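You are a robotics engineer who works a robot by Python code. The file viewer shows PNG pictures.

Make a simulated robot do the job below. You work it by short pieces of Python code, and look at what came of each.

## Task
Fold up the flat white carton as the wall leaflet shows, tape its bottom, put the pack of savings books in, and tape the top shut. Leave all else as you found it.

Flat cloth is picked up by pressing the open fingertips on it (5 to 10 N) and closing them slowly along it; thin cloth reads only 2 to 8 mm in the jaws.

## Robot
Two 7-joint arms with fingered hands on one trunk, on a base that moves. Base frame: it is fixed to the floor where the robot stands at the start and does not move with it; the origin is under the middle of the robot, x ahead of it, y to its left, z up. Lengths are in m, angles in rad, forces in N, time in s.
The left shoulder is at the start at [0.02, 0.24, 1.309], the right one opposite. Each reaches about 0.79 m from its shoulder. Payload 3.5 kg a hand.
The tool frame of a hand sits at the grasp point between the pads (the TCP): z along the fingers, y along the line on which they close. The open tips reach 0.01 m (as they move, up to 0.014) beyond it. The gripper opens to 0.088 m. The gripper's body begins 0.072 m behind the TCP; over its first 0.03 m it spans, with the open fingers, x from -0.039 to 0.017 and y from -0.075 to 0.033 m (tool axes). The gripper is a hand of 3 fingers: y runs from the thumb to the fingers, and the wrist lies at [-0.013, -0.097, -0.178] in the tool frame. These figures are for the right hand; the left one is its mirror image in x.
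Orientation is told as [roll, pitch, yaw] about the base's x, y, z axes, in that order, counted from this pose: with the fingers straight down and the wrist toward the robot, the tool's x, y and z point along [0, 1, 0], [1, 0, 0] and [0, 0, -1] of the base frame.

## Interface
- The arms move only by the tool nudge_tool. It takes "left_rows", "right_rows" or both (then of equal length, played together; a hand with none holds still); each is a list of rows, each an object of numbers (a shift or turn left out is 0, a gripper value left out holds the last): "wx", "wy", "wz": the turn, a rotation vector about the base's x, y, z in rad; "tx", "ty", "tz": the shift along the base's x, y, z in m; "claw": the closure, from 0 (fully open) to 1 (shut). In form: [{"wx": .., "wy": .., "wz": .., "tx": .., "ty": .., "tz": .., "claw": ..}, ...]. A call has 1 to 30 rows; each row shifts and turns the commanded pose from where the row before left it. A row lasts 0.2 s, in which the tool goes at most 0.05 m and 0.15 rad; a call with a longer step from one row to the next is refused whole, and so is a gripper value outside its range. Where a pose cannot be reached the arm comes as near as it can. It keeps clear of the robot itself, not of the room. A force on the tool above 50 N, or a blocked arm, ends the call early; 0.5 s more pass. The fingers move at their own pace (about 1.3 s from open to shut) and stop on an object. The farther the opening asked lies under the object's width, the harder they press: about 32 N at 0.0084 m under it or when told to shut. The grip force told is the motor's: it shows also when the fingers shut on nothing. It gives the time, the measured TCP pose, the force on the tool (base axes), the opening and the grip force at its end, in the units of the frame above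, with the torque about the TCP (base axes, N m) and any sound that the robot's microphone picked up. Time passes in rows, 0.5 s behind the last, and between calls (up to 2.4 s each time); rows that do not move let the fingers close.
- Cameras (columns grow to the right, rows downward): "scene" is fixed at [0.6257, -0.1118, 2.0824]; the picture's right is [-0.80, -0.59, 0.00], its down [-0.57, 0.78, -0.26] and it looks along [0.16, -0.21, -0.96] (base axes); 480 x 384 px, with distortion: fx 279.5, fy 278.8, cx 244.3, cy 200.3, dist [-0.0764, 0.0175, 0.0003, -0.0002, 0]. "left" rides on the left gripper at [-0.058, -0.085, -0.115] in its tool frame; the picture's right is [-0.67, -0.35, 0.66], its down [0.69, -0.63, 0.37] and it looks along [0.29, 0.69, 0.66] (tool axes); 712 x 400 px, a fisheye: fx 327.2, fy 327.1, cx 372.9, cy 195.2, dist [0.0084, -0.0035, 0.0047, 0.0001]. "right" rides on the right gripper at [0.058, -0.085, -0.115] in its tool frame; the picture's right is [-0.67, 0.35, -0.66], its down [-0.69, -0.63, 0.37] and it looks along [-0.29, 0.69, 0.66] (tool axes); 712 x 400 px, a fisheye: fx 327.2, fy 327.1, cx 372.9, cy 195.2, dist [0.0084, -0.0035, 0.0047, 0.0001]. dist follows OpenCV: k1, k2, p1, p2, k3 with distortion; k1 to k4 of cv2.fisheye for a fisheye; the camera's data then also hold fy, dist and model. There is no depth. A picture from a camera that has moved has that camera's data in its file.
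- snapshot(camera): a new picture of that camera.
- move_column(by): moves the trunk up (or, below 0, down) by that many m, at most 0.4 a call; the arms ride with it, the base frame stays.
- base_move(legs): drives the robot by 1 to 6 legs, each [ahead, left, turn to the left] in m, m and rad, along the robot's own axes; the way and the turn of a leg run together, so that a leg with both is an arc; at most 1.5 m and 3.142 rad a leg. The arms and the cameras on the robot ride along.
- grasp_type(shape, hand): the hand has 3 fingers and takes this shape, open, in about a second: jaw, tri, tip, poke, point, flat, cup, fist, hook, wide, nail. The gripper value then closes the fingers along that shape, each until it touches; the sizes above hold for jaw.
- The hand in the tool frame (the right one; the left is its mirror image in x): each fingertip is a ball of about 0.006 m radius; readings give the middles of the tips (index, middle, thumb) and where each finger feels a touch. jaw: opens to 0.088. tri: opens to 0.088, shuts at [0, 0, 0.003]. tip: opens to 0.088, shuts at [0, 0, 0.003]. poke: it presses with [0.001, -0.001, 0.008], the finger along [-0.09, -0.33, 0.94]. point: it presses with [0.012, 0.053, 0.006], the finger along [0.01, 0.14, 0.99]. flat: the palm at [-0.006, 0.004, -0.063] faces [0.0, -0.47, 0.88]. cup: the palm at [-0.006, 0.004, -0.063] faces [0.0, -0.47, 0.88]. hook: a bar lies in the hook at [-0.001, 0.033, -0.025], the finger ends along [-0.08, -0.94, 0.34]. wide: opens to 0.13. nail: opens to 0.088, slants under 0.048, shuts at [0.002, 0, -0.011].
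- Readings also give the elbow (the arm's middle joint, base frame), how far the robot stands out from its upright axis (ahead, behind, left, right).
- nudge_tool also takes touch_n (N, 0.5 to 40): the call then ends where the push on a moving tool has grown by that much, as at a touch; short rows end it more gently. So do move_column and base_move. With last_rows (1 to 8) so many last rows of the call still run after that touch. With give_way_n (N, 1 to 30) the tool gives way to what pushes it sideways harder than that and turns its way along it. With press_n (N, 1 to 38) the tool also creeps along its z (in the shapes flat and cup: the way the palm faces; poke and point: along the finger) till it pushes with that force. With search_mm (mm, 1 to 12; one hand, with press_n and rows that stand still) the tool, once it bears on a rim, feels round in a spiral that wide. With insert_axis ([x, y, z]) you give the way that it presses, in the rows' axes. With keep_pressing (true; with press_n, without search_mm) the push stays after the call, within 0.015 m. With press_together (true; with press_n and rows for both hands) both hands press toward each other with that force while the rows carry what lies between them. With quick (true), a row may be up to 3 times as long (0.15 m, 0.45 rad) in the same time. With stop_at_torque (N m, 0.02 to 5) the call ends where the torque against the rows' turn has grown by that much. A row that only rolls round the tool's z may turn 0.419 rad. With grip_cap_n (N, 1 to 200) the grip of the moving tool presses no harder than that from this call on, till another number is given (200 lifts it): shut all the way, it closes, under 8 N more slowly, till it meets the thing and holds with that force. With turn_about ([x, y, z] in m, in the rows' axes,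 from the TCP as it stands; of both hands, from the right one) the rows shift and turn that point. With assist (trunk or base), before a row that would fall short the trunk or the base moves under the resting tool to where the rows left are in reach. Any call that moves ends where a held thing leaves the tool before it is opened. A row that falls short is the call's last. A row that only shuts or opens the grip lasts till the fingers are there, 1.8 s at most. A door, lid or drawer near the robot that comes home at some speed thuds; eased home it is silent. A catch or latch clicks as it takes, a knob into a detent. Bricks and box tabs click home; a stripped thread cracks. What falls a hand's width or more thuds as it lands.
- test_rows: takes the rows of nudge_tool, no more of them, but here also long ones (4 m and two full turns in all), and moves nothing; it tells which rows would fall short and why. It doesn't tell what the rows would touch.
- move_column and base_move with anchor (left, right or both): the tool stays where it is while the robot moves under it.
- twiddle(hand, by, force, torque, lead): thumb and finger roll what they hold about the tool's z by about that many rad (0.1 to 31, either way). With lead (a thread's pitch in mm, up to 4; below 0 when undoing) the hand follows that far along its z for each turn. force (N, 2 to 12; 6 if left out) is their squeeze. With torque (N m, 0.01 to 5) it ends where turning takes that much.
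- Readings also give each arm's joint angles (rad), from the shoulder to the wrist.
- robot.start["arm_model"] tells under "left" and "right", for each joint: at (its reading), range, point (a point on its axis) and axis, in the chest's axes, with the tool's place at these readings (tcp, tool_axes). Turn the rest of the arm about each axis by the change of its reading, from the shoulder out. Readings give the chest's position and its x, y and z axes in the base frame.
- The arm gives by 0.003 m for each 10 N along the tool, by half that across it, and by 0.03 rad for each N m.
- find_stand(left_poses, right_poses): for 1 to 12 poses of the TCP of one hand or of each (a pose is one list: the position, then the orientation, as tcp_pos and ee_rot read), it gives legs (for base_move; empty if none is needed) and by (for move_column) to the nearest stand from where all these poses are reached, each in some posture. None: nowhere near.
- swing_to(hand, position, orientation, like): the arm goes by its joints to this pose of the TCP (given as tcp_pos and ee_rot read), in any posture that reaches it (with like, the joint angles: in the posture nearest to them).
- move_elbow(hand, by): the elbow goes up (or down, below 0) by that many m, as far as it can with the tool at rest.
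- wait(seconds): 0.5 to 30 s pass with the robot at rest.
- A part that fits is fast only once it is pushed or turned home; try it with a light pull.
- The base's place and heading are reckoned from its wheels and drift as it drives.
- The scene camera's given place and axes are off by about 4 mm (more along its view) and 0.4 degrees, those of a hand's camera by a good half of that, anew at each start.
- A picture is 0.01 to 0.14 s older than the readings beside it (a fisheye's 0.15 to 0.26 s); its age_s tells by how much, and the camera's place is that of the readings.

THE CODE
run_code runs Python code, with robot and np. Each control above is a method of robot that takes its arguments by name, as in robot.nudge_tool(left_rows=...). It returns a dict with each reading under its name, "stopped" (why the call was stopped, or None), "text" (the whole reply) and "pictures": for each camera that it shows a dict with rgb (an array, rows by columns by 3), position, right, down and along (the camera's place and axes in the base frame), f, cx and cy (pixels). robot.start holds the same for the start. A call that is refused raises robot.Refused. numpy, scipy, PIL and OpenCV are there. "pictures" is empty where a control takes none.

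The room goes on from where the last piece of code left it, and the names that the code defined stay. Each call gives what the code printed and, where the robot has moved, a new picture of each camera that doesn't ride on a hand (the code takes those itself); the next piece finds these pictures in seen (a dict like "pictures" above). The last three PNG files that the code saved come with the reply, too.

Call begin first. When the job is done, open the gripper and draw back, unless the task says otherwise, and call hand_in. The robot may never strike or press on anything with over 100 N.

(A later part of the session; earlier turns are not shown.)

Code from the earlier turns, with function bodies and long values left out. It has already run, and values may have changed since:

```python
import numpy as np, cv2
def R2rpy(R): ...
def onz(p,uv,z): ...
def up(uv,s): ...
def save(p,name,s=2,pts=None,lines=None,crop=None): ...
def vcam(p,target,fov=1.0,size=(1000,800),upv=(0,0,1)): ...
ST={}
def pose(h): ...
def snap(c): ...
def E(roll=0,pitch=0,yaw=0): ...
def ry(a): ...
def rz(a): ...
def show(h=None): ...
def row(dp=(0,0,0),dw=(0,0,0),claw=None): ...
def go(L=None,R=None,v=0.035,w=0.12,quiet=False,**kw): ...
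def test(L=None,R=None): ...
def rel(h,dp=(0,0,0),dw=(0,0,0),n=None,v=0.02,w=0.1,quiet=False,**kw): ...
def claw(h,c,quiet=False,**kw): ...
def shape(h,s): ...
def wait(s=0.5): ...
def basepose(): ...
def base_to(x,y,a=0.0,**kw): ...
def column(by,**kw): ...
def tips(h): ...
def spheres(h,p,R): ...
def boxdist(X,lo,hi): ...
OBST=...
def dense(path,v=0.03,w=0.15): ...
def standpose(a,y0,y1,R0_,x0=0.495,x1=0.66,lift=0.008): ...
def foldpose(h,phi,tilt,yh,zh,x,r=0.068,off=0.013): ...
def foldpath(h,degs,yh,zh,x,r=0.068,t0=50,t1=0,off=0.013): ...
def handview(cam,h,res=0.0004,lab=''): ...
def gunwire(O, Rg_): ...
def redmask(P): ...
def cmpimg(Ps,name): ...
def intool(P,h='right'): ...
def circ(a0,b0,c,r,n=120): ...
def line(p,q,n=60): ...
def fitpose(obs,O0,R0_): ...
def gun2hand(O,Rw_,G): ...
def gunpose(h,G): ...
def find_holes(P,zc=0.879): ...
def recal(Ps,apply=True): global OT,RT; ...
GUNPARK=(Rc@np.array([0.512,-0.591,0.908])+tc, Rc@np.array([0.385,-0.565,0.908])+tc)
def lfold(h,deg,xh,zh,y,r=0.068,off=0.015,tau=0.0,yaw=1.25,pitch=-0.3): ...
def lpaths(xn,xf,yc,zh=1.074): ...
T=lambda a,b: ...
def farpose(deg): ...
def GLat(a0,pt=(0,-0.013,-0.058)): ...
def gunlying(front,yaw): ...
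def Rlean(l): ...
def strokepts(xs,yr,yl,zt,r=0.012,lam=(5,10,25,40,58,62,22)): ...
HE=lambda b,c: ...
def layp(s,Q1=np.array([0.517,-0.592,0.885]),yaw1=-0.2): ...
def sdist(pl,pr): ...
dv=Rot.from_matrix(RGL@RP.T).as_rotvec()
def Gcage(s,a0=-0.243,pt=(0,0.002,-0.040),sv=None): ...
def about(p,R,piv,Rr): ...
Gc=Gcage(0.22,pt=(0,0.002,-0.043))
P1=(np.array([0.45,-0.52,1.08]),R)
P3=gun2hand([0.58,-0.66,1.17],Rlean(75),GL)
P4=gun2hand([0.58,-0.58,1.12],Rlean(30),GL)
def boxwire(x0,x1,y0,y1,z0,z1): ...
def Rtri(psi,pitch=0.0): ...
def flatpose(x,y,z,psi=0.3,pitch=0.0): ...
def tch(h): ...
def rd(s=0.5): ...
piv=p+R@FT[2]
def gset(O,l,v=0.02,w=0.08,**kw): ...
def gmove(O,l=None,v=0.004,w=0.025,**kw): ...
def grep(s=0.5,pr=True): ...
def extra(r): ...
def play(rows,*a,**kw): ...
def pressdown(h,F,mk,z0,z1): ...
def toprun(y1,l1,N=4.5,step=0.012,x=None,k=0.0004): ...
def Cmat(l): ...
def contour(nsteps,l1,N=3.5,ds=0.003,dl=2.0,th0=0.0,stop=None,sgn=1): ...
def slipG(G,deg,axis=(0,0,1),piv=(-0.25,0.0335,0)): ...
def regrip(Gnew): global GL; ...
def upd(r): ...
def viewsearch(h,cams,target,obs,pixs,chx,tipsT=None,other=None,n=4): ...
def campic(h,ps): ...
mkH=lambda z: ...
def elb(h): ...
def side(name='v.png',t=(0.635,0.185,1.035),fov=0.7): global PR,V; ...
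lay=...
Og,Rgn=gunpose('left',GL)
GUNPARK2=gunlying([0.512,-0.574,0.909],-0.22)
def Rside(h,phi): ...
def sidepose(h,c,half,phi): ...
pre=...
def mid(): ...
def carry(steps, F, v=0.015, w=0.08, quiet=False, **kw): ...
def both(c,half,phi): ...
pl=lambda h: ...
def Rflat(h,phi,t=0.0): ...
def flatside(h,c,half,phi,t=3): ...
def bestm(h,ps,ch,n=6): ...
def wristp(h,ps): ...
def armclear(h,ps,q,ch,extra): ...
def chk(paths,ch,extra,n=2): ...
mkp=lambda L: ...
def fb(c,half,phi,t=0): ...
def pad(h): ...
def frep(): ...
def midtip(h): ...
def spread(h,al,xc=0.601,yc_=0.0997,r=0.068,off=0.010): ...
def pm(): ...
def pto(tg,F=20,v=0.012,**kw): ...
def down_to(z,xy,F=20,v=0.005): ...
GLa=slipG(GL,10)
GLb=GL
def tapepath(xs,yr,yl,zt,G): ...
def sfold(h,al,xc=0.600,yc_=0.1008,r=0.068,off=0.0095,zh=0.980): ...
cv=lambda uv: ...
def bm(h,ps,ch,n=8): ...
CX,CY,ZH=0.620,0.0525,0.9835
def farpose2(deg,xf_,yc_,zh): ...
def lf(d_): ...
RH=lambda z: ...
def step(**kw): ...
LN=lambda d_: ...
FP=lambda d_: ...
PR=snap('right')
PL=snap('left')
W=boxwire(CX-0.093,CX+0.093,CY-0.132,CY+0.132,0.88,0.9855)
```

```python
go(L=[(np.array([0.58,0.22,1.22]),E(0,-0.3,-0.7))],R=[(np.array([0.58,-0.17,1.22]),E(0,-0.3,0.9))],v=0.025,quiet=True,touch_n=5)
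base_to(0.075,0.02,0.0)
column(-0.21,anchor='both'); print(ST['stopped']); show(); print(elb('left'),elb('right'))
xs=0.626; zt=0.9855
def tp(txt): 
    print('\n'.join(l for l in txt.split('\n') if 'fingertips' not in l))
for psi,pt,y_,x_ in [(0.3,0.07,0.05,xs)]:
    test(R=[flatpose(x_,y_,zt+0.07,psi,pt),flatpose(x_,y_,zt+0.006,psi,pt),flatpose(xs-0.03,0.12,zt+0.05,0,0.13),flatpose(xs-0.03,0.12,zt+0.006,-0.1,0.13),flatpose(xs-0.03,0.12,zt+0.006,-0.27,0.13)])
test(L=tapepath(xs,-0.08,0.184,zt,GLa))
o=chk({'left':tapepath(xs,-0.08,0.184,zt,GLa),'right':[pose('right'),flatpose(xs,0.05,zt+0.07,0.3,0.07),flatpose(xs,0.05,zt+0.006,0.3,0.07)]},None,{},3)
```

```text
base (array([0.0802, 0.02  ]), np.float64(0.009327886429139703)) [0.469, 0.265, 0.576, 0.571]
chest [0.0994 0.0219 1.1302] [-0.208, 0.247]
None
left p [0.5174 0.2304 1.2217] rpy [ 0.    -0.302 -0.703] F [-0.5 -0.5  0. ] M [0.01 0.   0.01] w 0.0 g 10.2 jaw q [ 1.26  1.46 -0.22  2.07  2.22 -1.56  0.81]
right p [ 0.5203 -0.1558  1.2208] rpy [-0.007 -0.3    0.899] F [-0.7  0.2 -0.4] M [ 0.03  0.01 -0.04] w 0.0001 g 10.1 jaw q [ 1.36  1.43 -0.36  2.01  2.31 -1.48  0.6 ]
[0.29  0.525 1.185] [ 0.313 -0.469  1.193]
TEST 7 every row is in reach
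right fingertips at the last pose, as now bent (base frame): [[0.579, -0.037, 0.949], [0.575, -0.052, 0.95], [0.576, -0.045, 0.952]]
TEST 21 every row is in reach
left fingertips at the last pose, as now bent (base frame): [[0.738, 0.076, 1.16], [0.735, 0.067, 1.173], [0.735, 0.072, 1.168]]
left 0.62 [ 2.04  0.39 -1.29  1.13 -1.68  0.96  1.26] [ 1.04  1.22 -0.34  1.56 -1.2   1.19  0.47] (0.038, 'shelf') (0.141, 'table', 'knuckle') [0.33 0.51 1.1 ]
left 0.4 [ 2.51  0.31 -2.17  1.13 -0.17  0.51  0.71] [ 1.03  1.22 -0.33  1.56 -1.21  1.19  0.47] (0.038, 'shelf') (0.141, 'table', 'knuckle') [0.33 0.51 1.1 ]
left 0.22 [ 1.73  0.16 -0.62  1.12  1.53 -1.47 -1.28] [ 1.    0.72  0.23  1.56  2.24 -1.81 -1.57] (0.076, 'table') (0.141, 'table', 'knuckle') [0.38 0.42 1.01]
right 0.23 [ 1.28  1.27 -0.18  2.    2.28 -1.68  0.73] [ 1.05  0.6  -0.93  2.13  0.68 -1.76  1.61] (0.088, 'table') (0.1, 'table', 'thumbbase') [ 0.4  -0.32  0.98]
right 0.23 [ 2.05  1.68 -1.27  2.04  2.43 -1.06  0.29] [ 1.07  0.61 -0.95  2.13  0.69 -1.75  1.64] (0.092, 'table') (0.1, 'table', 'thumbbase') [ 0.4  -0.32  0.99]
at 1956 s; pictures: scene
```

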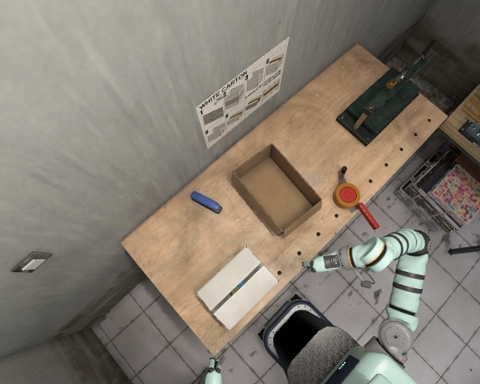

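```python
column(0.21,anchor='both'); print(ST['stopped'])
base_to(0.0,0.0,0.0)
bp,ba=basepose()
go(L=[(np.array([0.45,0.20,1.2]),E(0,-0.3,-0.7))],R=[(np.array([0.45,-0.195,1.2]),E(0,-0.3,0.9))],v=0.025,quiet=True,touch_n=5)
for h in ('left','right'):
    if elb(h)[2]>1.2: upd(robot.move_elbow(hand=h,by=-0.08))
print(elb('left'),elb('right'))
base_to(0.0,-0.68,0.0); print(ST['stopped'])
claw('left',0,quiet=True,grip_cap_n=200); wait(1.5)
PL=snap('left'); PR=snap('right')
for P_ in (PL,PR): print(np.round(find_holes(P_),4))
Wg=gunwire(*GUNPARK2)
save(PL,'l.png',1.5,lines=Wg); save(PR,'r.png',1.5,lines=Wg); show()
```

```text
chest [0.0521 0.0214 1.3404] [-0.418, 0.037]
None
base (array([-0.0035, -0.0012]), np.float64(0.0003278864291397232)) [0.469, 0.265, 0.574, 0.573]
[0.167 0.425 1.155] [ 0.169 -0.449  1.187]
base (array([-0.0032, -0.6611]), np.float64(-0.018672113570860294)) [0.494, 0.265, 0.496, 0.534]
None
[[ 0.5386 -0.4824]
 [ 0.53   -0.7237]]
[[ 0.5289 -0.7207]
 [ 0.5241 -0.8418]]
left p [ 0.4593 -0.4714  1.1985] rpy [ 0.    -0.299 -0.725] F [0.2 0.1 0. ] M [0.04 0.01 0.  ] w 0.082 g 0.1 jaw q [ 0.48  0.72 -0.06  2.11  1.55 -1.64  0.49]
right p [ 0.4485 -0.8658  1.1982] rpy [ 0.006 -0.295  0.875] F [-0.1 -0.2  0. ] M [0.   0.   0.01] w 0.0001 g 9.9 jaw q [ 0.52  0.86 -0.13  2.01  1.76 -1.48  0.25]
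at 1976 s; pictures: scene, l.png, r.png
```

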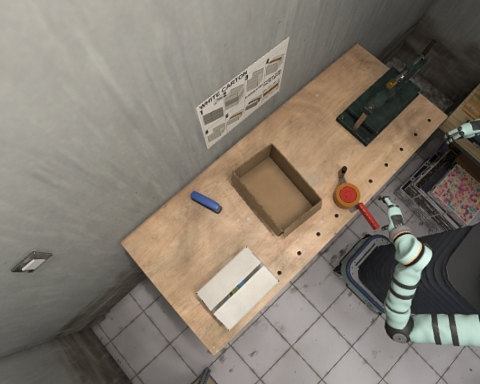

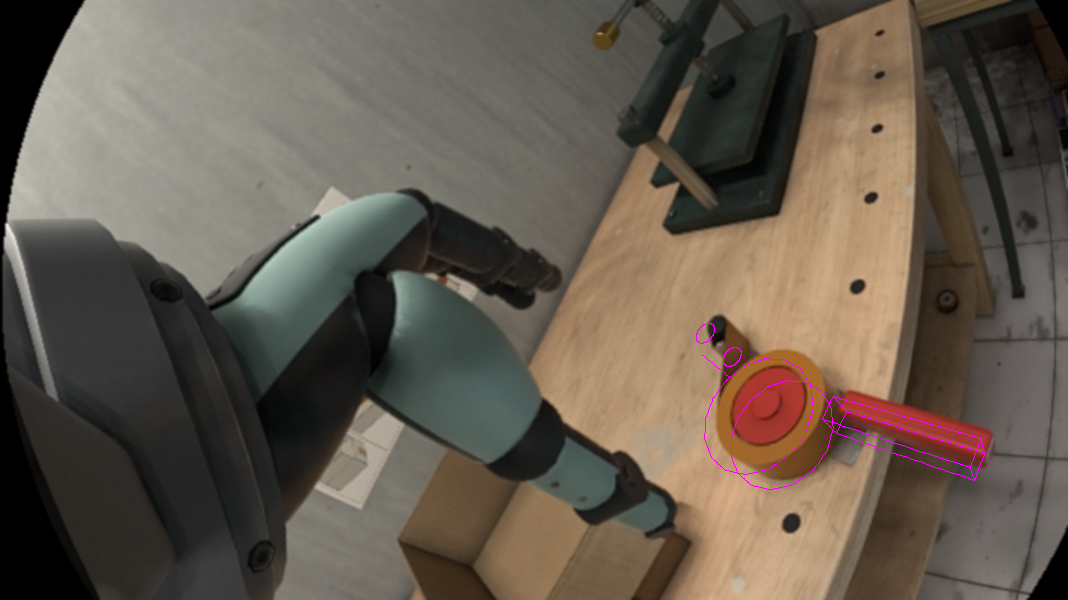

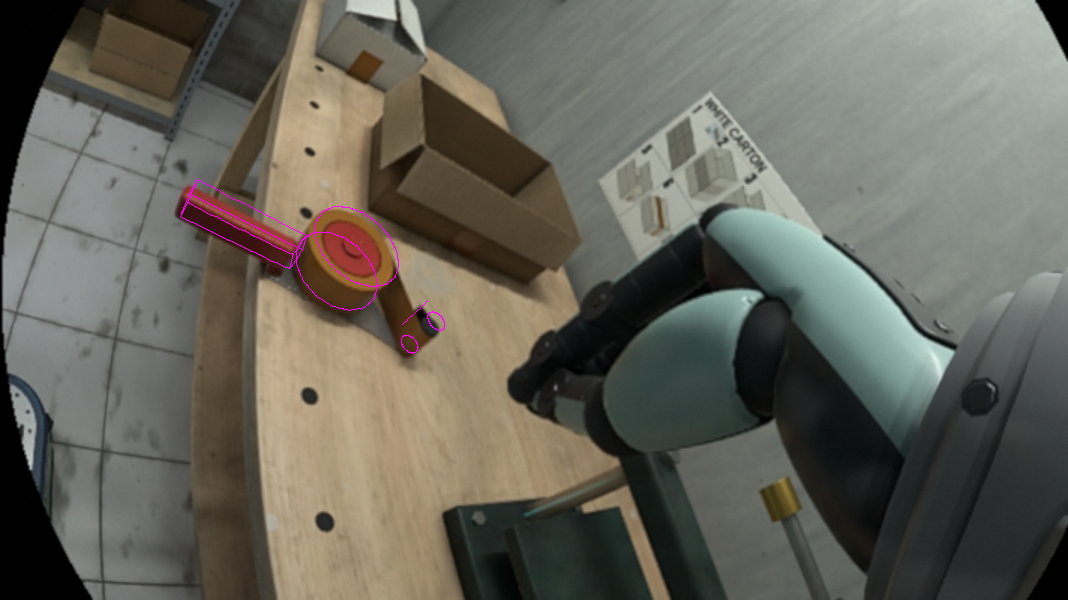

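```python
recal([PL,PR]); print(basepose())
PL=snap('left'); PR=snap('right')
for P_ in (PL,PR): print(np.round(find_holes(P_),4))
VL=vcam(PL,[0.53,-0.58,0.91],0.85,size=(1000,700)); VR=vcam(PR,[0.53,-0.58,0.91],0.8,size=(1000,700))
save(VL,'l.png',1,lines=Wg); save(VR,'r.png',1,lines=Wg)
pk=gun2hand(*GUNPARK2,Gcage(0.22)); print(pk[0],R2rpy(pk[1]),dv)
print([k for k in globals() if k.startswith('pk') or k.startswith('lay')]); print(P1,P3,P4)
```

```text
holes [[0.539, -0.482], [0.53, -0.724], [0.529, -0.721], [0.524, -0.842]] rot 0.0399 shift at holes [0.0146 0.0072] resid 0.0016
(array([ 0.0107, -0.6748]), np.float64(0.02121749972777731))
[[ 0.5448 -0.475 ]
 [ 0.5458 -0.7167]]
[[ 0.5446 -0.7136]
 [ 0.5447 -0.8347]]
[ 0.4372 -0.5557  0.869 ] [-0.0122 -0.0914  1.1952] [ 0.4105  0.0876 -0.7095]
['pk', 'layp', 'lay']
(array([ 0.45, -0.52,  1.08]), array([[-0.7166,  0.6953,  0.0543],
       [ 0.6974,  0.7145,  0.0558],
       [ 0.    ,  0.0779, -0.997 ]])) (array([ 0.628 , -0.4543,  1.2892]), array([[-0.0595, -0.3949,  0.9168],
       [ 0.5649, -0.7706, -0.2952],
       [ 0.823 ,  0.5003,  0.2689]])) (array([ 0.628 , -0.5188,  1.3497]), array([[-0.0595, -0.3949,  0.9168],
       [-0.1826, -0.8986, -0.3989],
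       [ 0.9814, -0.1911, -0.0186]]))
at 1976 s; pictures: l.png, r.png
```

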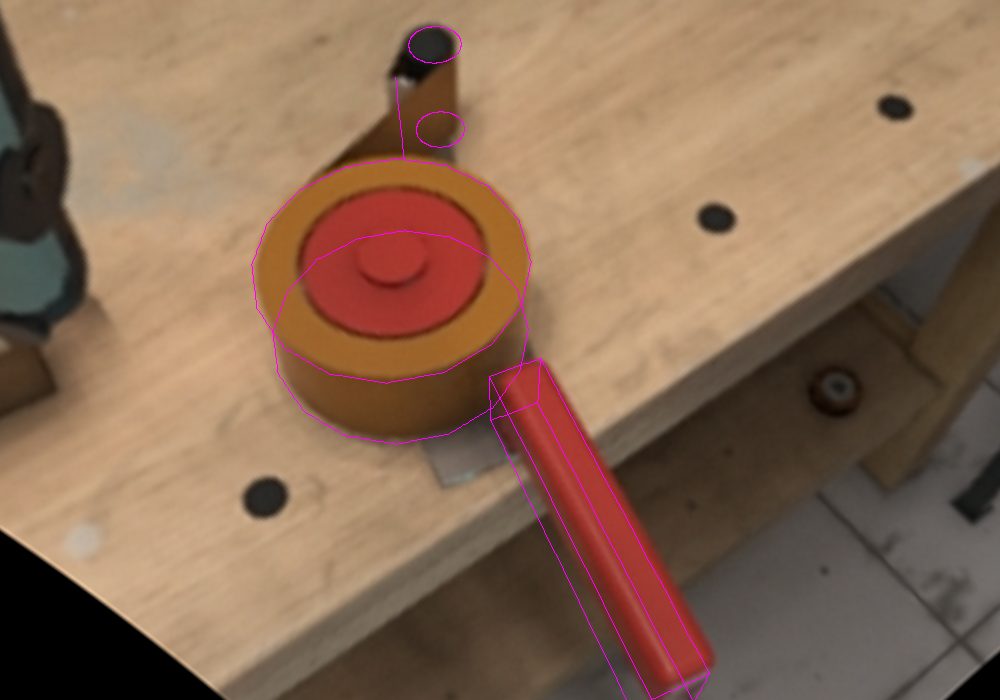

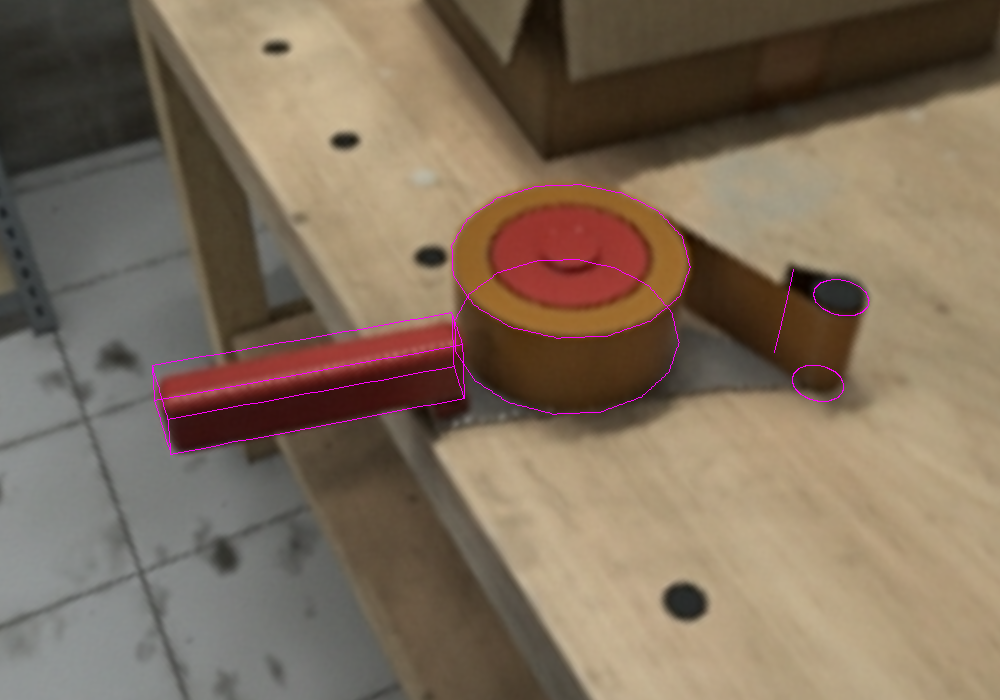

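```python
print(GUNPARK, Og, Rgn, Gc)
print('earlier grip',gun2hand(*GUNPARK,Gcage(0.22))[0],R2rpy(gun2hand(*GUNPARK,Gcage(0.22))[1]))
Og2,Rg2=gunlying([0.512,-0.5745,0.909],-0.208)
pk=gun2hand(Og2,Rg2,Gcage(0.22)); print(pk[0],R2rpy(pk[1]))
pre=(pk[0]-0.10*pk[1][:,2],pk[1])
piv=Og2+Rg2@[-0.243,0.0335,0]
rot=about(pk[0],pk[1],piv,rz(-0.55)); print(rot[0],R2rpy(rot[1]))
chk({'left':[pose('left'),pre,pk,rot,(rot[0]+[0,0,0.2],rot[1])],'right':[pose('right'),pose('right')]},None,{},3)
test(L=[pre,pk,rot,(rot[0]+[0,0,0.2],rot[1])])
```

```text
(array([ 0.5155, -0.5776,  0.908 ]), array([ 0.3879, -0.5546,  0.908 ])) [ 0.6583 -0.6532  0.9131] [[ 0.969   0.2467 -0.0101]
 [-0.2467  0.9691  0.0047]
 [ 0.011  -0.0021  0.9999]] (array([-0.2452,  0.0066, -0.0396]), array([[-0.9877,  0.1561, -0.0121],
       [ 0.1544,  0.9838,  0.0913],
       [ 0.0262,  0.0883, -0.9957]]))
Traceback (most recent call last):
  File "code267", line 2, in <module>
    print('earlier grip',gun2hand(*GUNPARK,Gcage(0.22))[0],R2rpy(gun2hand(*GUNPARK,Gcage(0.22))[1]))
                                                           ~~~~~^^^^^^^^^^^^^^^^^^^^^^^^^^^^^^^^^^^
ValueError: Expected `matrix` to have shape (3, 3) or (N, 3, 3), got (3,)
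at 1976 s; pictures: none, as the robot has not moved
```

```python
print(Gcage(0.22),Gc)
e=gun2hand(Og,Rgn,Gc); print('earlier grip',e[0],R2rpy(e[1]))
Og2,Rg2=gunlying([0.512,-0.5745,0.909],-0.208)
pk=gun2hand(Og2,Rg2,Gcage(0.22,a0=-0.245)); print(pk[0],R2rpy(pk[1]))
pre=(pk[0]-0.10*pk[1][:,2],pk[1])
piv=Og2+Rg2@[-0.245,0.0335,0]
rot=about(pk[0],pk[1],piv,rz(-0.55)); print(rot[0],R2rpy(rot[1]))
chk({'left':[pose('left'),pre,pk,rot,(rot[0]+[0,0,0.2],rot[1])],'right':[pose('right'),pose('right')]},None,{},3)
test(L=[pre,pk,rot,(rot[0]+[0,0,0.2],rot[1])])
print(lay); print(layp)
```

```text
(array([-0.2452,  0.0066, -0.0366]), array([[-0.9877,  0.1561, -0.0121],
       [ 0.1544,  0.9838,  0.0913],
       [ 0.0262,  0.0883, -0.9957]])) (array([-0.2452,  0.0066, -0.0396]), array([[-0.9877,  0.1561, -0.0121],
       [ 0.1544,  0.9838,  0.0913],
       [ 0.0262,  0.0883, -0.9957]]))
earlier grip [ 0.4328 -0.5594  0.8674] [-0.0234 -0.0911  1.1669]
[ 0.4351 -0.5567  0.869 ] [-0.0122 -0.0914  1.2072]
[ 0.4356 -0.5574  0.869 ] [-0.0122 -0.0914  0.6572]
left 0.17 [ 0.55  1.03 -0.3   2.1   1.52 -1.25  0.5 ] [ 0.37 -0.1  -0.46  1.95  0.33 -2.47  1.85] (0.142, 'table') (0.059, 'table', 'knuckle') [ 0.15 -0.48  1.07]
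left 0.15 [ 1.19  1.48 -1.24  2.13  1.38 -0.56  0.6 ] [ 0.37 -0.09 -0.46  1.95  0.34 -2.48  1.86] (0.142, 'table') (0.059, 'table', 'knuckle') [ 0.15 -0.48  1.07]
right 0.5 [ 0.54  0.99 -0.24  2.01  1.77 -1.31  0.21] [ 0.55  1.03 -0.28  2.01  1.77 -1.26  0.2 ] (0.3, 'green') (0.231, 'green', 'knuckle') [ 0.19 -1.15  1.23]
right 0.48 [ 0.51  0.85 -0.12  2.01 -2.25  1.5   2.52] [ 0.51  0.85 -0.12  2.01 -2.25  1.5   2.52] (0.3, 'green') (0.231, 'green', 'knuckle') [ 0.19 -1.12  1.19]
right 0.35 [ 0.55  1.04 -0.28  2.01 -2.07  1.25  2.65] [ 0.52  0.93 -0.18  2.01 -2.17  1.39  2.58] (0.3, 'green') (0.231, 'green', 'knuckle') [ 0.19 -1.13  1.2 ]
TEST 11 every row is in reach
left fingertips at the last pose, as now bent (base frame): [[0.346, -0.65, 1.07], [0.344, -0.636, 1.07], [0.255, -0.681, 1.063]]
[(array([ 0.6035, -0.4876,  1.1823]), array([[ 0.0894, -0.5049,  0.8585],
       [ 0.5946, -0.6644, -0.4527],
       [ 0.799 ,  0.551 ,  0.2408]])), (array([ 0.538 , -0.5084,  0.9415]), array([[ 0.1105,  0.8617,  0.4953],
       [ 0.9898, -0.0506, -0.1328],
       [-0.0894,  0.5049, -0.8585]])), (array([ 0.4539, -0.5343,  0.8865]), array([[-0.6666,  0.5868,  0.4597],
       [ 0.7352,  0.6191,  0.276 ],
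       [-0.1226,  0.5219, -0.8441]])), (array([ 0.4519, -0.5338,  0.8605]), array([[-0.6707,  0.6067,  0.4267],
       [ 0.7363,  0.614 ,  0.2844],
       [-0.0894,  0.5049, -0.8585]]))]
<function layp at 0x7fa8c7d087c0>
at 1976 s; pictures: scene
```

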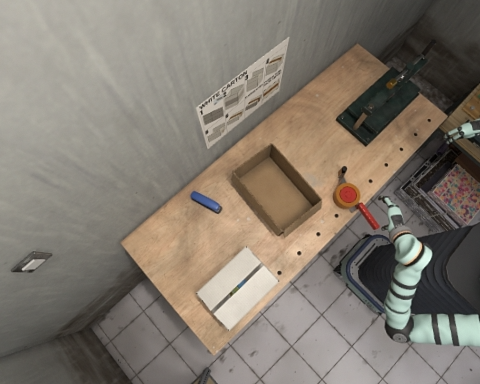

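```python
pk=gun2hand(Og2,Rg2,Gcage(0.22,a0=-0.245,pt=(0,0.002,-0.043)))
pre=(pk[0]-0.11*pk[1][:,2],pk[1])
go(L=[(pre[0]+[0,0,0.06],pre[1])],v=0.025,w=0.12,touch_n=5,quiet=True)
go(L=[pre],v=0.015,touch_n=4,quiet=True)
go(L=[(pk[0]-0.02*pk[1][:,2],pk[1])],v=0.008,touch_n=3); wait(0.5)
PL=snap('left'); PR=snap('right'); Wg=gunwire(Og2,Rg2)
VR=vcam(PR,[0.47,-0.57,0.92],0.7,size=(1000,700))
save(PL,'l.png',1.5,lines=Wg); save(VR,'r.png',1,lines=Wg)
```

```text
>> left hand out of reach, approached as far as the arm can: row 15 (row 15: the arm would meet the robot's body; short by 0.011 m and 0.122 rad) | left joints allow a turn about the tool's z of: [6.283, 0.0]
left p [ 0.4318 -0.5559  1.0543] rpy [-0.029 -0.114  0.975] F [-0.6 -0.4 -0.1] M [-0.   -0.02  0.01] w 0.082 g 0.1 jaw q [ 0.4  -0.14 -0.47  1.82  0.39 -2.72  2.32]
right p [ 0.4704 -0.8628  1.1976] rpy [ 0.006 -0.295  0.915] F [0.7 0.1 0.7] M [ 0.02 -0.02  0.01] w 0.0001 g 9.8 jaw q [ 0.52  0.86 -0.13  2.01  1.76 -1.48  0.25]
Traceback (most recent call last):
  File "code269", line 3, in <module>
    go(L=[(pre[0]+[0,0,0.06],pre[1])],v=0.025,w=0.12,touch_n=5,quiet=True)
    ~~^^^^^^^^^^^^^^^^^^^^^^^^^^^^^^^^^^^^^^^^^^^^^^^^^^^^^^^^^^^^^^^^^^^^
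  File "code156", line 4, in play
    return _play(rows,*a,**kw)
  File "code16", line 11, in play
    show(); raise Halt(str(r['stopped']))
            ^^^^^^^^^^^^^^^^^^^^^^^^^^^^^
Halt: None
at 1983 s; pictures: scene
```

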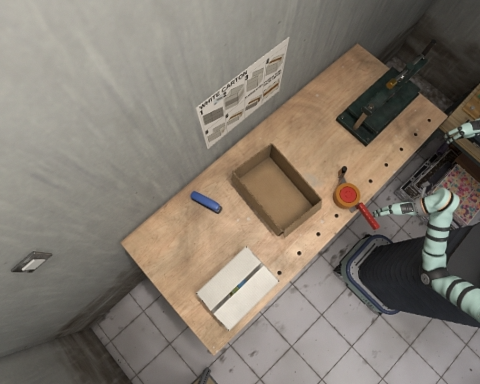

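```python
pre=(pk[0]-0.09*pk[1][:,2],pk[1])
test(L=[pre,pk])
go(L=[pre],v=0.012,w=0.04,touch_n=4)
go(L=[(pk[0]-0.02*pk[1][:,2],pk[1])],v=0.008,touch_n=3); wait(0.5)
PL=snap('left'); PR=snap('right'); Wg=gunwire(Og2,Rg2)
VR=vcam(PR,[0.47,-0.57,0.92],0.7,size=(1000,700))
save(PL,'l.png',1.5,lines=Wg); save(VR,'r.png',1,lines=Wg)
```

```text
TEST 2 every row is in reach
left fingertips at the last pose, as now bent (base frame): [[0.335, -0.627, 0.867], [0.327, -0.615, 0.867], [0.274, -0.7, 0.86]]
   >> left joints allow a turn about the tool's z of: [2.269, -0.175]
left p [ 0.4325 -0.5628  0.9543] rpy [-0.015 -0.099  1.205] F [-0.9  0.   0.7] M [0.02 0.01 0.01] w 0.082 g 0.2 jaw q [ 0.44 -0.06 -0.6   1.48  0.56 -2.67  2.79]
   >> left joints allow a turn about the tool's z of: [6.283, -0.175]
left p [ 0.433  -0.5563  0.8869] rpy [-0.011 -0.091  1.204] F [ 0.2 -0.4  0.2] M [-0.01  0.02  0.  ] w 0.082 g 0.0 jaw q [ 0.47  0.02 -0.74  1.28  0.52 -2.37  2.79]
at 1991 s; pictures: scene, l.png, r.png
```

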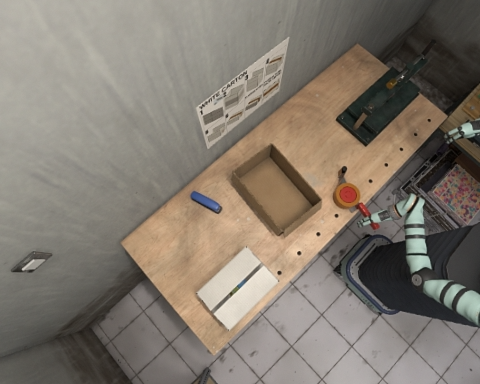

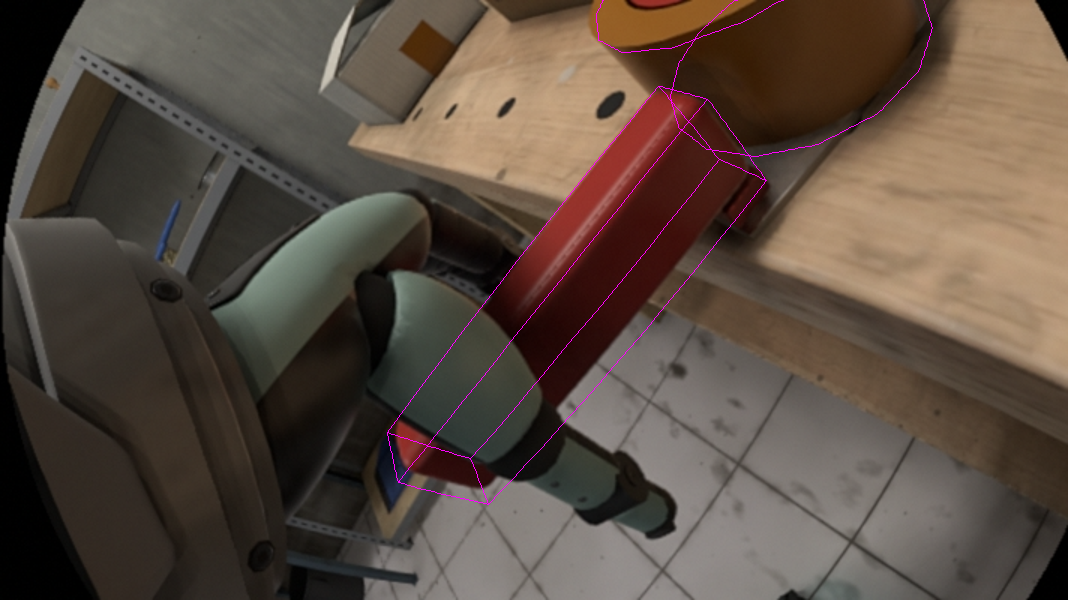

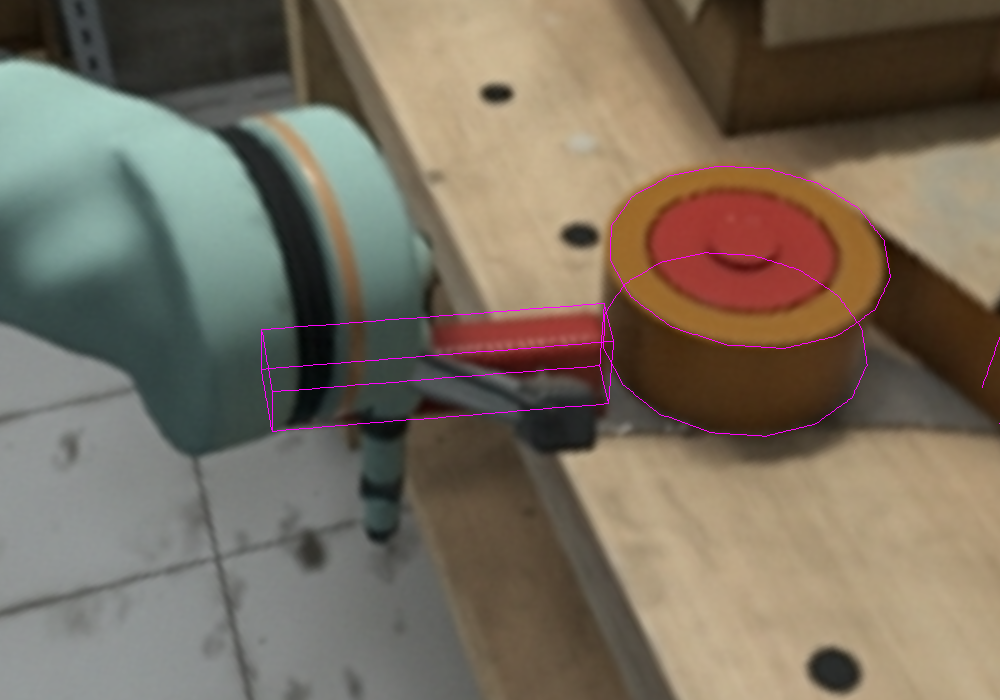

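```python
go(L=[pk],v=0.003,touch_n=2.5,ok=True); print(ST['stopped'],rd(0.5))
claw('left',1,grip_cap_n=200); wait(0.8)
print(ST['left_fingertips'],ST['left_width'],ST['left_grip_force'],rd(0.5),tch('left'))
PL=snap('left'); PR=snap('right')
VR=vcam(PR,[0.50,-0.57,0.92],0.9,size=(1000,700))
save(PL,'l.png',1.5,lines=Wg); save(VR,'r.png',1,lines=Wg)
```

```text
>> left joints allow a turn about the tool's z of: [4.014, -0.349]
left p [ 0.4372 -0.5581  0.8649] rpy [-0.019 -0.087  1.211] F [ 0.  -0.5  0.1] M [0.01 0.02 0.  ] w 0.082 g 0.1 jaw q [ 0.5   0.02 -0.77  1.18  0.5  -2.26  2.79]
None (array([ 0.4, -0.1,  0.2]), array([ 0.2, -0.2,  0.3]))
   >> left joints allow a turn about the tool's z of: [4.014, -0.349]
left p [ 0.4368 -0.5583  0.8648] rpy [-0.015 -0.081  1.208] F [ 0.6 -0.2  1.1] M [-0.23 -0.1  -0.12] w 0.0001 g 32.8 jaw q [ 0.5   0.02 -0.77  1.19  0.51 -2.26  2.78]
[[-0.0043, 0.017, 0.0031], [0.0086, -0.0058, -0.0003], [-0.0025, 0.0078, -0.0001]] 0.0001 32.4 (array([ 0.2, -0.5,  0.3]), array([ 0.2,  0.2, -0.1])) [[-0.0086, 0.0215, -0.0615], [0.009, 0.0196, -0.0275], [-0.0026, -0.0009, -0.0264]]
at 2000 s; pictures: scene, l.png, r.png
```

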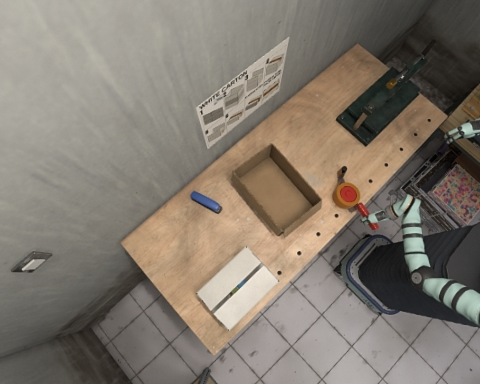

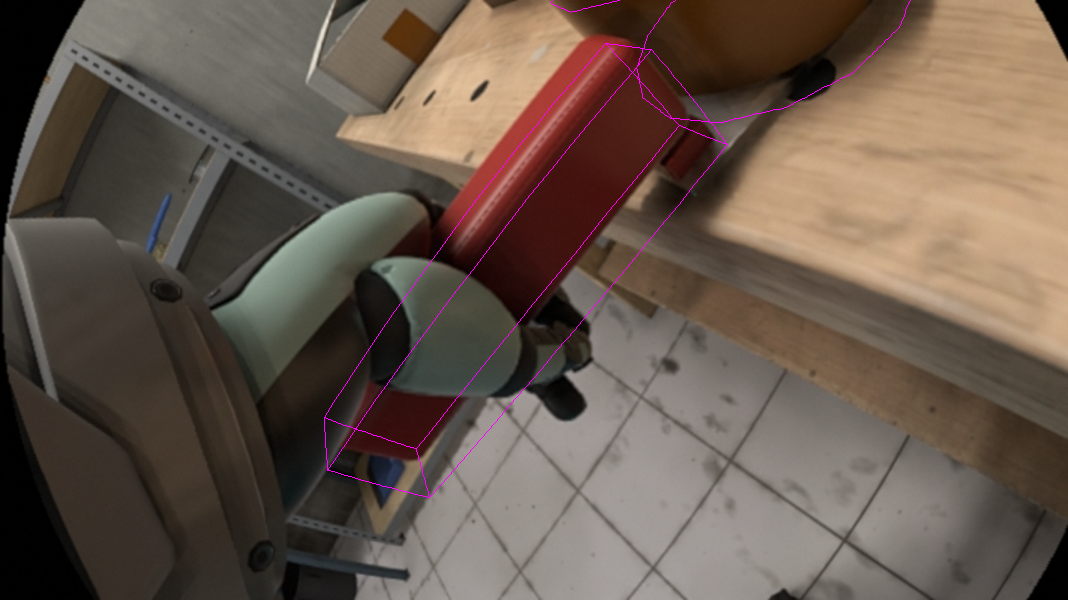

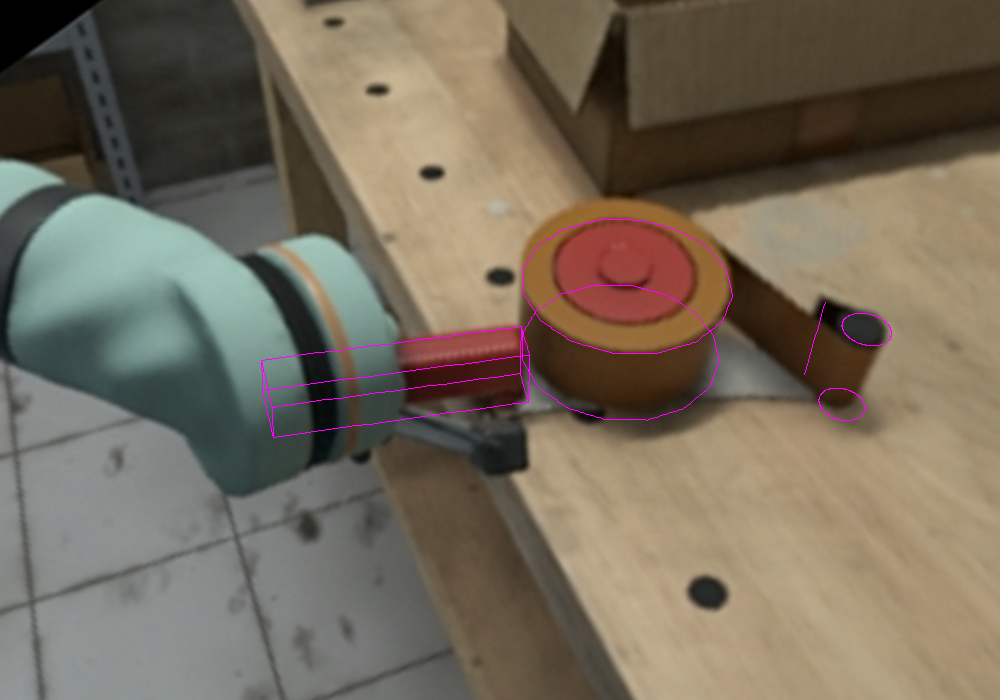

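```python
p,R=pose('left'); piv=p+R@np.array([0,0.004,-0.043])
path=[about(p,R,piv,rz(-a)) for a in (0.14,0.28,0.42,0.55)]
go(L=path,v=0.005,w=0.04,touch_n=8); 
claw('left',1,grip_cap_n=200,quiet=True); wait(0.8)
print(ST['left_fingertips'],ST['left_width'],ST['left_grip_force'],rd(0.5),tch('left'))
PL=snap('left'); PR=snap('right')
Gn=gunpose('left',Gcage(0.22,a0=-0.245,pt=(0,0.004,-0.045))); Wg=gunwire(*Gn)
VR=vcam(PR,[0.50,-0.62,0.92],0.9,size=(1000,700))
save(PL,'l.png',1.5,lines=Wg); save(VR,'r.png',1,lines=Wg)
```

```text
>> left joints allow a turn about the tool's z of: [6.283, -0.873]
left p [ 0.4353 -0.557   0.8662] rpy [-0.025 -0.085  0.667] F [ 0.8  0.5 -0.3] M [-0.31 -0.13  0.21] w 0.0001 g 32.2 jaw q [ 0.53  0.32 -1.09  1.48  0.51 -1.91  2.41]
[[-0.0047, 0.0174, 0.0029], [0.0079, -0.0084, -0.0024], [-0.002, 0.0087, 0.0006]] 0.0001 32.2 (array([ 1.3,  0.9, -0.5]), array([-0.1,  0.3,  0.4])) [[-0.01, 0.0211, -0.0619], [0.009, 0.0189, -0.0285], [-0.0022, -0.0004, -0.0278]]
at 2005 s; pictures: scene, l.png, r.png
```

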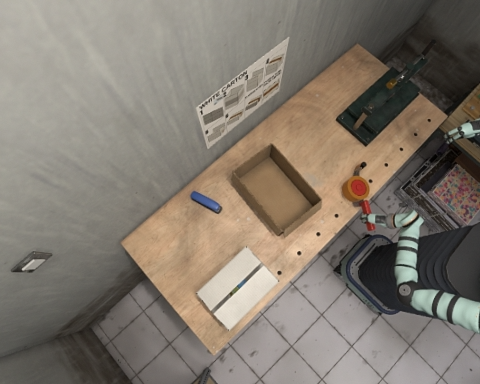

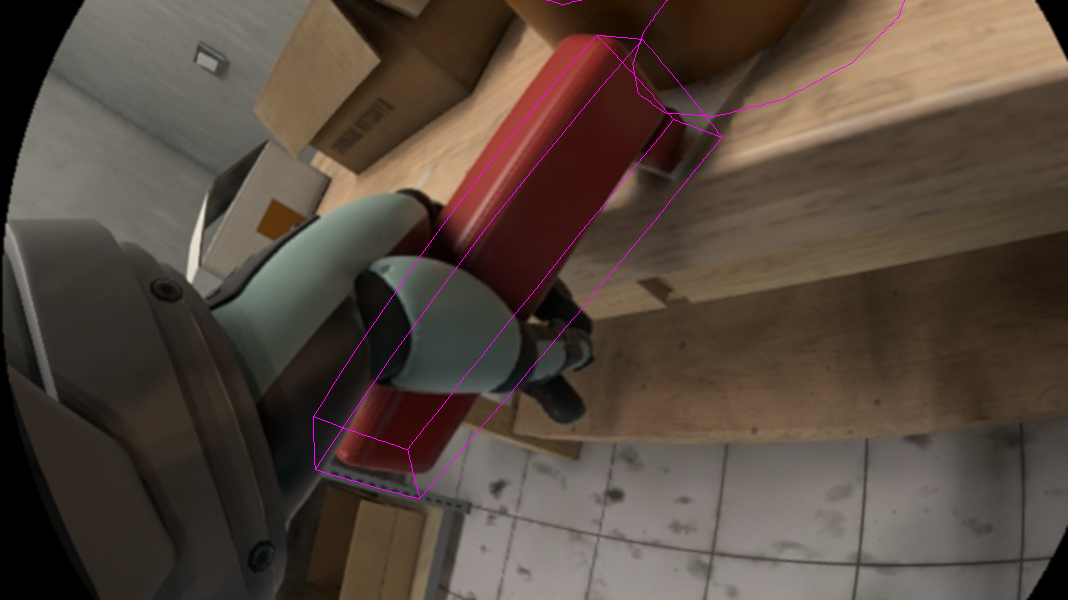

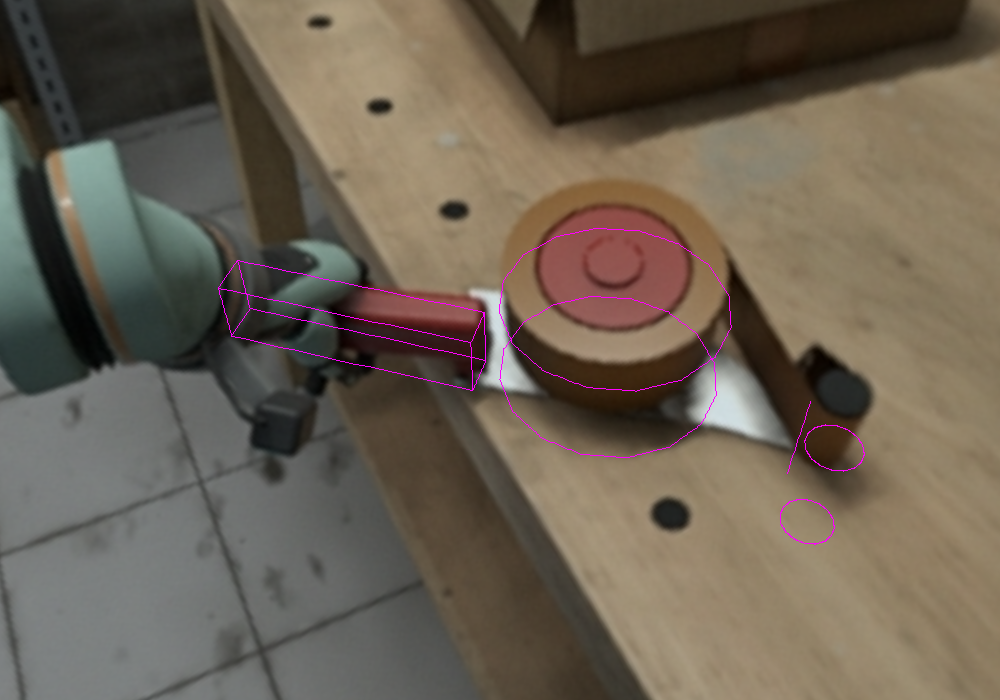

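```python
shape('left','fist'); show('left'); print(ST['left_fingertips'],tch('left'),rd(0.5))
PLa=snap('left'); PRa=snap('right')
rel('left',(0,0,0.03),v=0.008); print(ST['left_fingertips'],tch('left'),rd(0.5))
PL=snap('left'); PR=snap('right')
Wg=gunwire(*gunpose('left',GLa))
VR=vcam(PR,[0.53,-0.58,0.93],0.9,size=(1000,700))
save(PL,'l.png',1.5,lines=Wg); save(VR,'r.png',1,lines=Wg)
```

```text
left p [ 0.4362 -0.5561  0.8656] rpy [-0.014 -0.089  0.664] F [-0.1  2.6  0.2] M [-0.02 -0.21  0.3 ] w 0.0001 g 0.0 fist q [ 0.54  0.32 -1.09  1.48  0.51 -1.92  2.41]
[[-0.0055, -0.0018, -0.0273], [0.0091, -0.0034, -0.0307], [-0.0254, 0.0114, -0.0142]] [[-0.0046, -0.0021, -0.0296], [0.0066, -0.0075, -0.0307], [-0.0104, -0.0146, -0.0652]] (array([0.9, 2.1, 4.9]), array([-0.1, -0.2,  0.1]))
   >> left joints allow a turn about the tool's z of: [6.283, -0.873]
left p [ 0.4361 -0.5585  0.8957] rpy [-0.008 -0.081  0.66 ] F [-0.4  0.4 -3.4] M [ 0.07  0.32 -0.03] w 0.0001 g 0.1 fist q [ 0.52  0.32 -1.01  1.58  0.56 -2.04  2.38]
[[-0.0034, -0.0101, -0.0352], [0.009, -0.0072, -0.0361], [-0.0242, 0.0083, -0.0147]] [[-0.0043, -0.0086, -0.0374], [0.0083, -0.0113, -0.038], [-0.0097, -0.0184, -0.0535]] (array([-0.2,  0. , -3.3]), array([ 0.2, -0.1,  0.2]))
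at 2009 s; pictures: scene, l.png, r.png
```

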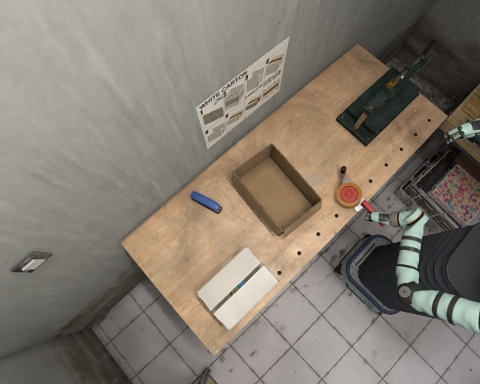

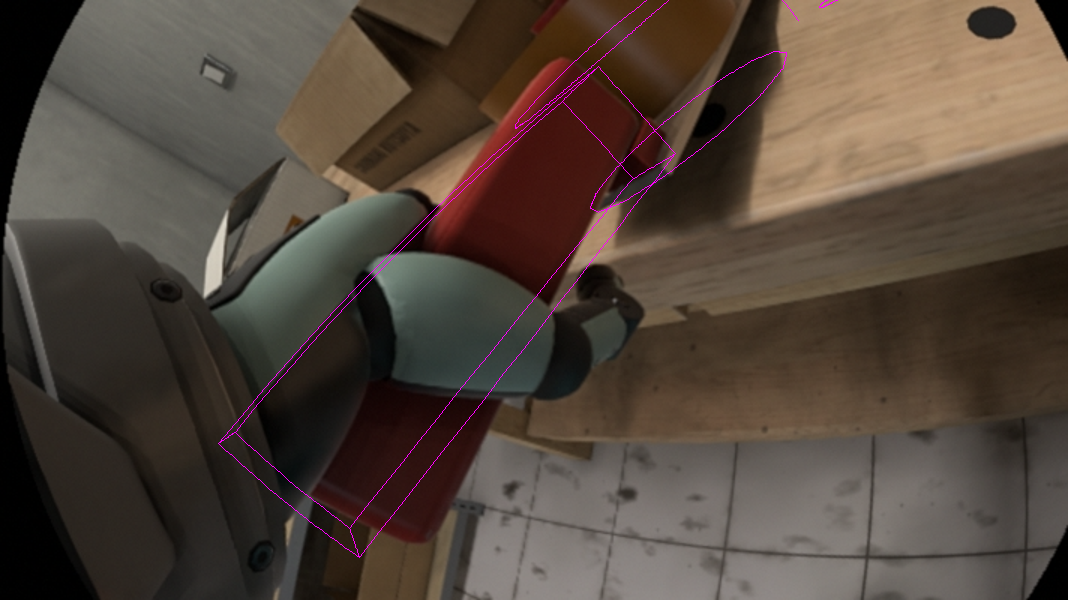

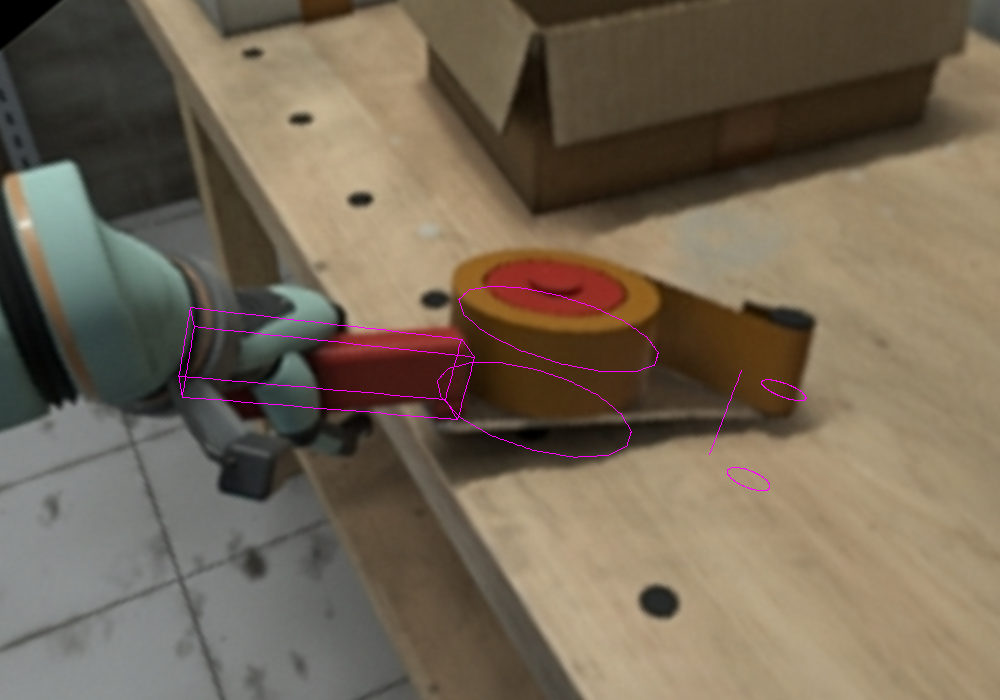

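```python
def gunpts(O_,R_): return np.array([p for l in gunwire(O_,R_) for p in l])
def gunclear(hp,G_,extra={}):
    pts=gunpts(hp[0]+hp[1]@G_[0],hp[1]@G_[1]); O=dict(OBST); O.update(extra)
    return min((round(float(boxdist(pts,lo,hi).min()),3),k) for k,(lo,hi) in O.items())
p,R=pose('left')
LP=[(p+[0.005,0,0.10],R),(np.array([0.45,-0.545,1.08]),R),gun2hand([0.62,-0.64,1.15],rz(-1.1),GLa),gun2hand([0.58,-0.66,1.17],Rlean(75),GLa),gun2hand([0.58,-0.58,1.12],Rlean(30),GLa)]
D=dense([pose('left')]+LP)
print([gunclear(hp,GLa)[0] for hp in D]); print([gunclear(hp,GLb)[0] for hp in D])
pr_=pose('right'); c_,r_=spheres('right',*pr_)
print([round(float((np.linalg.norm(gunpts(hp[0]+hp[1]@GLa[0],hp[1]@GLa[1])[:,None]-np.r_[c_,[pr_[0]]],axis=2)).min()),2) for hp in D])
test(L=LP)
```

```text
[-0.033, -0.008, 0.017, 0.042, 0.046, 0.044, 0.056, 0.059, 0.055, 0.063, 0.073, 0.084, 0.095, 0.106, 0.116, 0.135, 0.151, 0.158, 0.158, 0.158, 0.159, 0.159, 0.159, 0.159, 0.159, 0.159, 0.159, 0.16, 0.166, 0.176, 0.16, 0.145, 0.133]
[-0.022, 0.003, 0.028, 0.053, 0.068, 0.067, 0.076, 0.078, 0.077, 0.079, 0.086, 0.093, 0.101, 0.109, 0.116, 0.135, 0.151, 0.162, 0.169, 0.173, 0.173, 0.173, 0.172, 0.171, 0.17, 0.169, 0.168, 0.166, 0.149, 0.132, 0.118, 0.106, 0.1]
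[0.37, 0.35, 0.34, 0.32, 0.31, 0.3, 0.29, 0.29, 0.29, 0.29, 0.28, 0.27, 0.27, 0.26, 0.26, 0.24, 0.23, 0.21, 0.21, 0.2, 0.19, 0.19, 0.19, 0.19, 0.2, 0.2, 0.21, 0.22, 0.23, 0.24, 0.24, 0.24, 0.24]
TEST 13 every row is in reach
left fingertips at the last pose, as now bent (base frame): [[0.482, -0.645, 1.348], [0.479, -0.65, 1.36], [0.483, -0.667, 1.32]]
at 2009 s; pictures: scene
```

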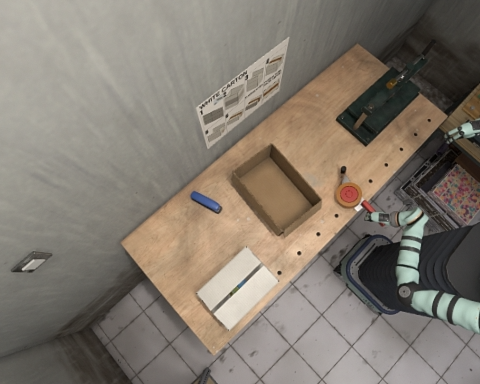

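```python
go(L=LP,v=0.025,w=0.11); print(ST['left_fingertips'],tch('left'),rd(0.5))
PR=snap('right'); PL=snap('left')
Wg=gunwire(*gunpose('left',GLa))
save(PR,'r.png',1.5,lines=Wg); save(PL,'l.png',1.5,lines=Wg)
```

```text
>> left joints allow a turn about the tool's z of: [3.142, -1.396]
   >> left joints allow a turn about the tool's z of: [2.618, -3.316]
left p [ 0.6293 -0.5192  1.3425] rpy [ 1.374  0.165 -2.113] F [-0.2  0.1 -4.5] M [ 0.14 -0.2   0.02] w 0.0001 g 0.0 fist q [ 1.2   0.97 -0.79  1.32 -1.08  0.99  0.37]
[[-0.0031, -0.0131, -0.0373], [0.0083, -0.0051, -0.036], [-0.0231, 0.0089, -0.0138]] [[-0.0045, -0.0123, -0.0387], [0.0051, -0.0098, -0.0391], [-0.0122, -0.0197, -0.0461]] (array([-0.2, -0. , -4. ]), array([-0.1,  0.2,  0.3]))
at 2019 s; pictures: scene, r.png, l.png
```

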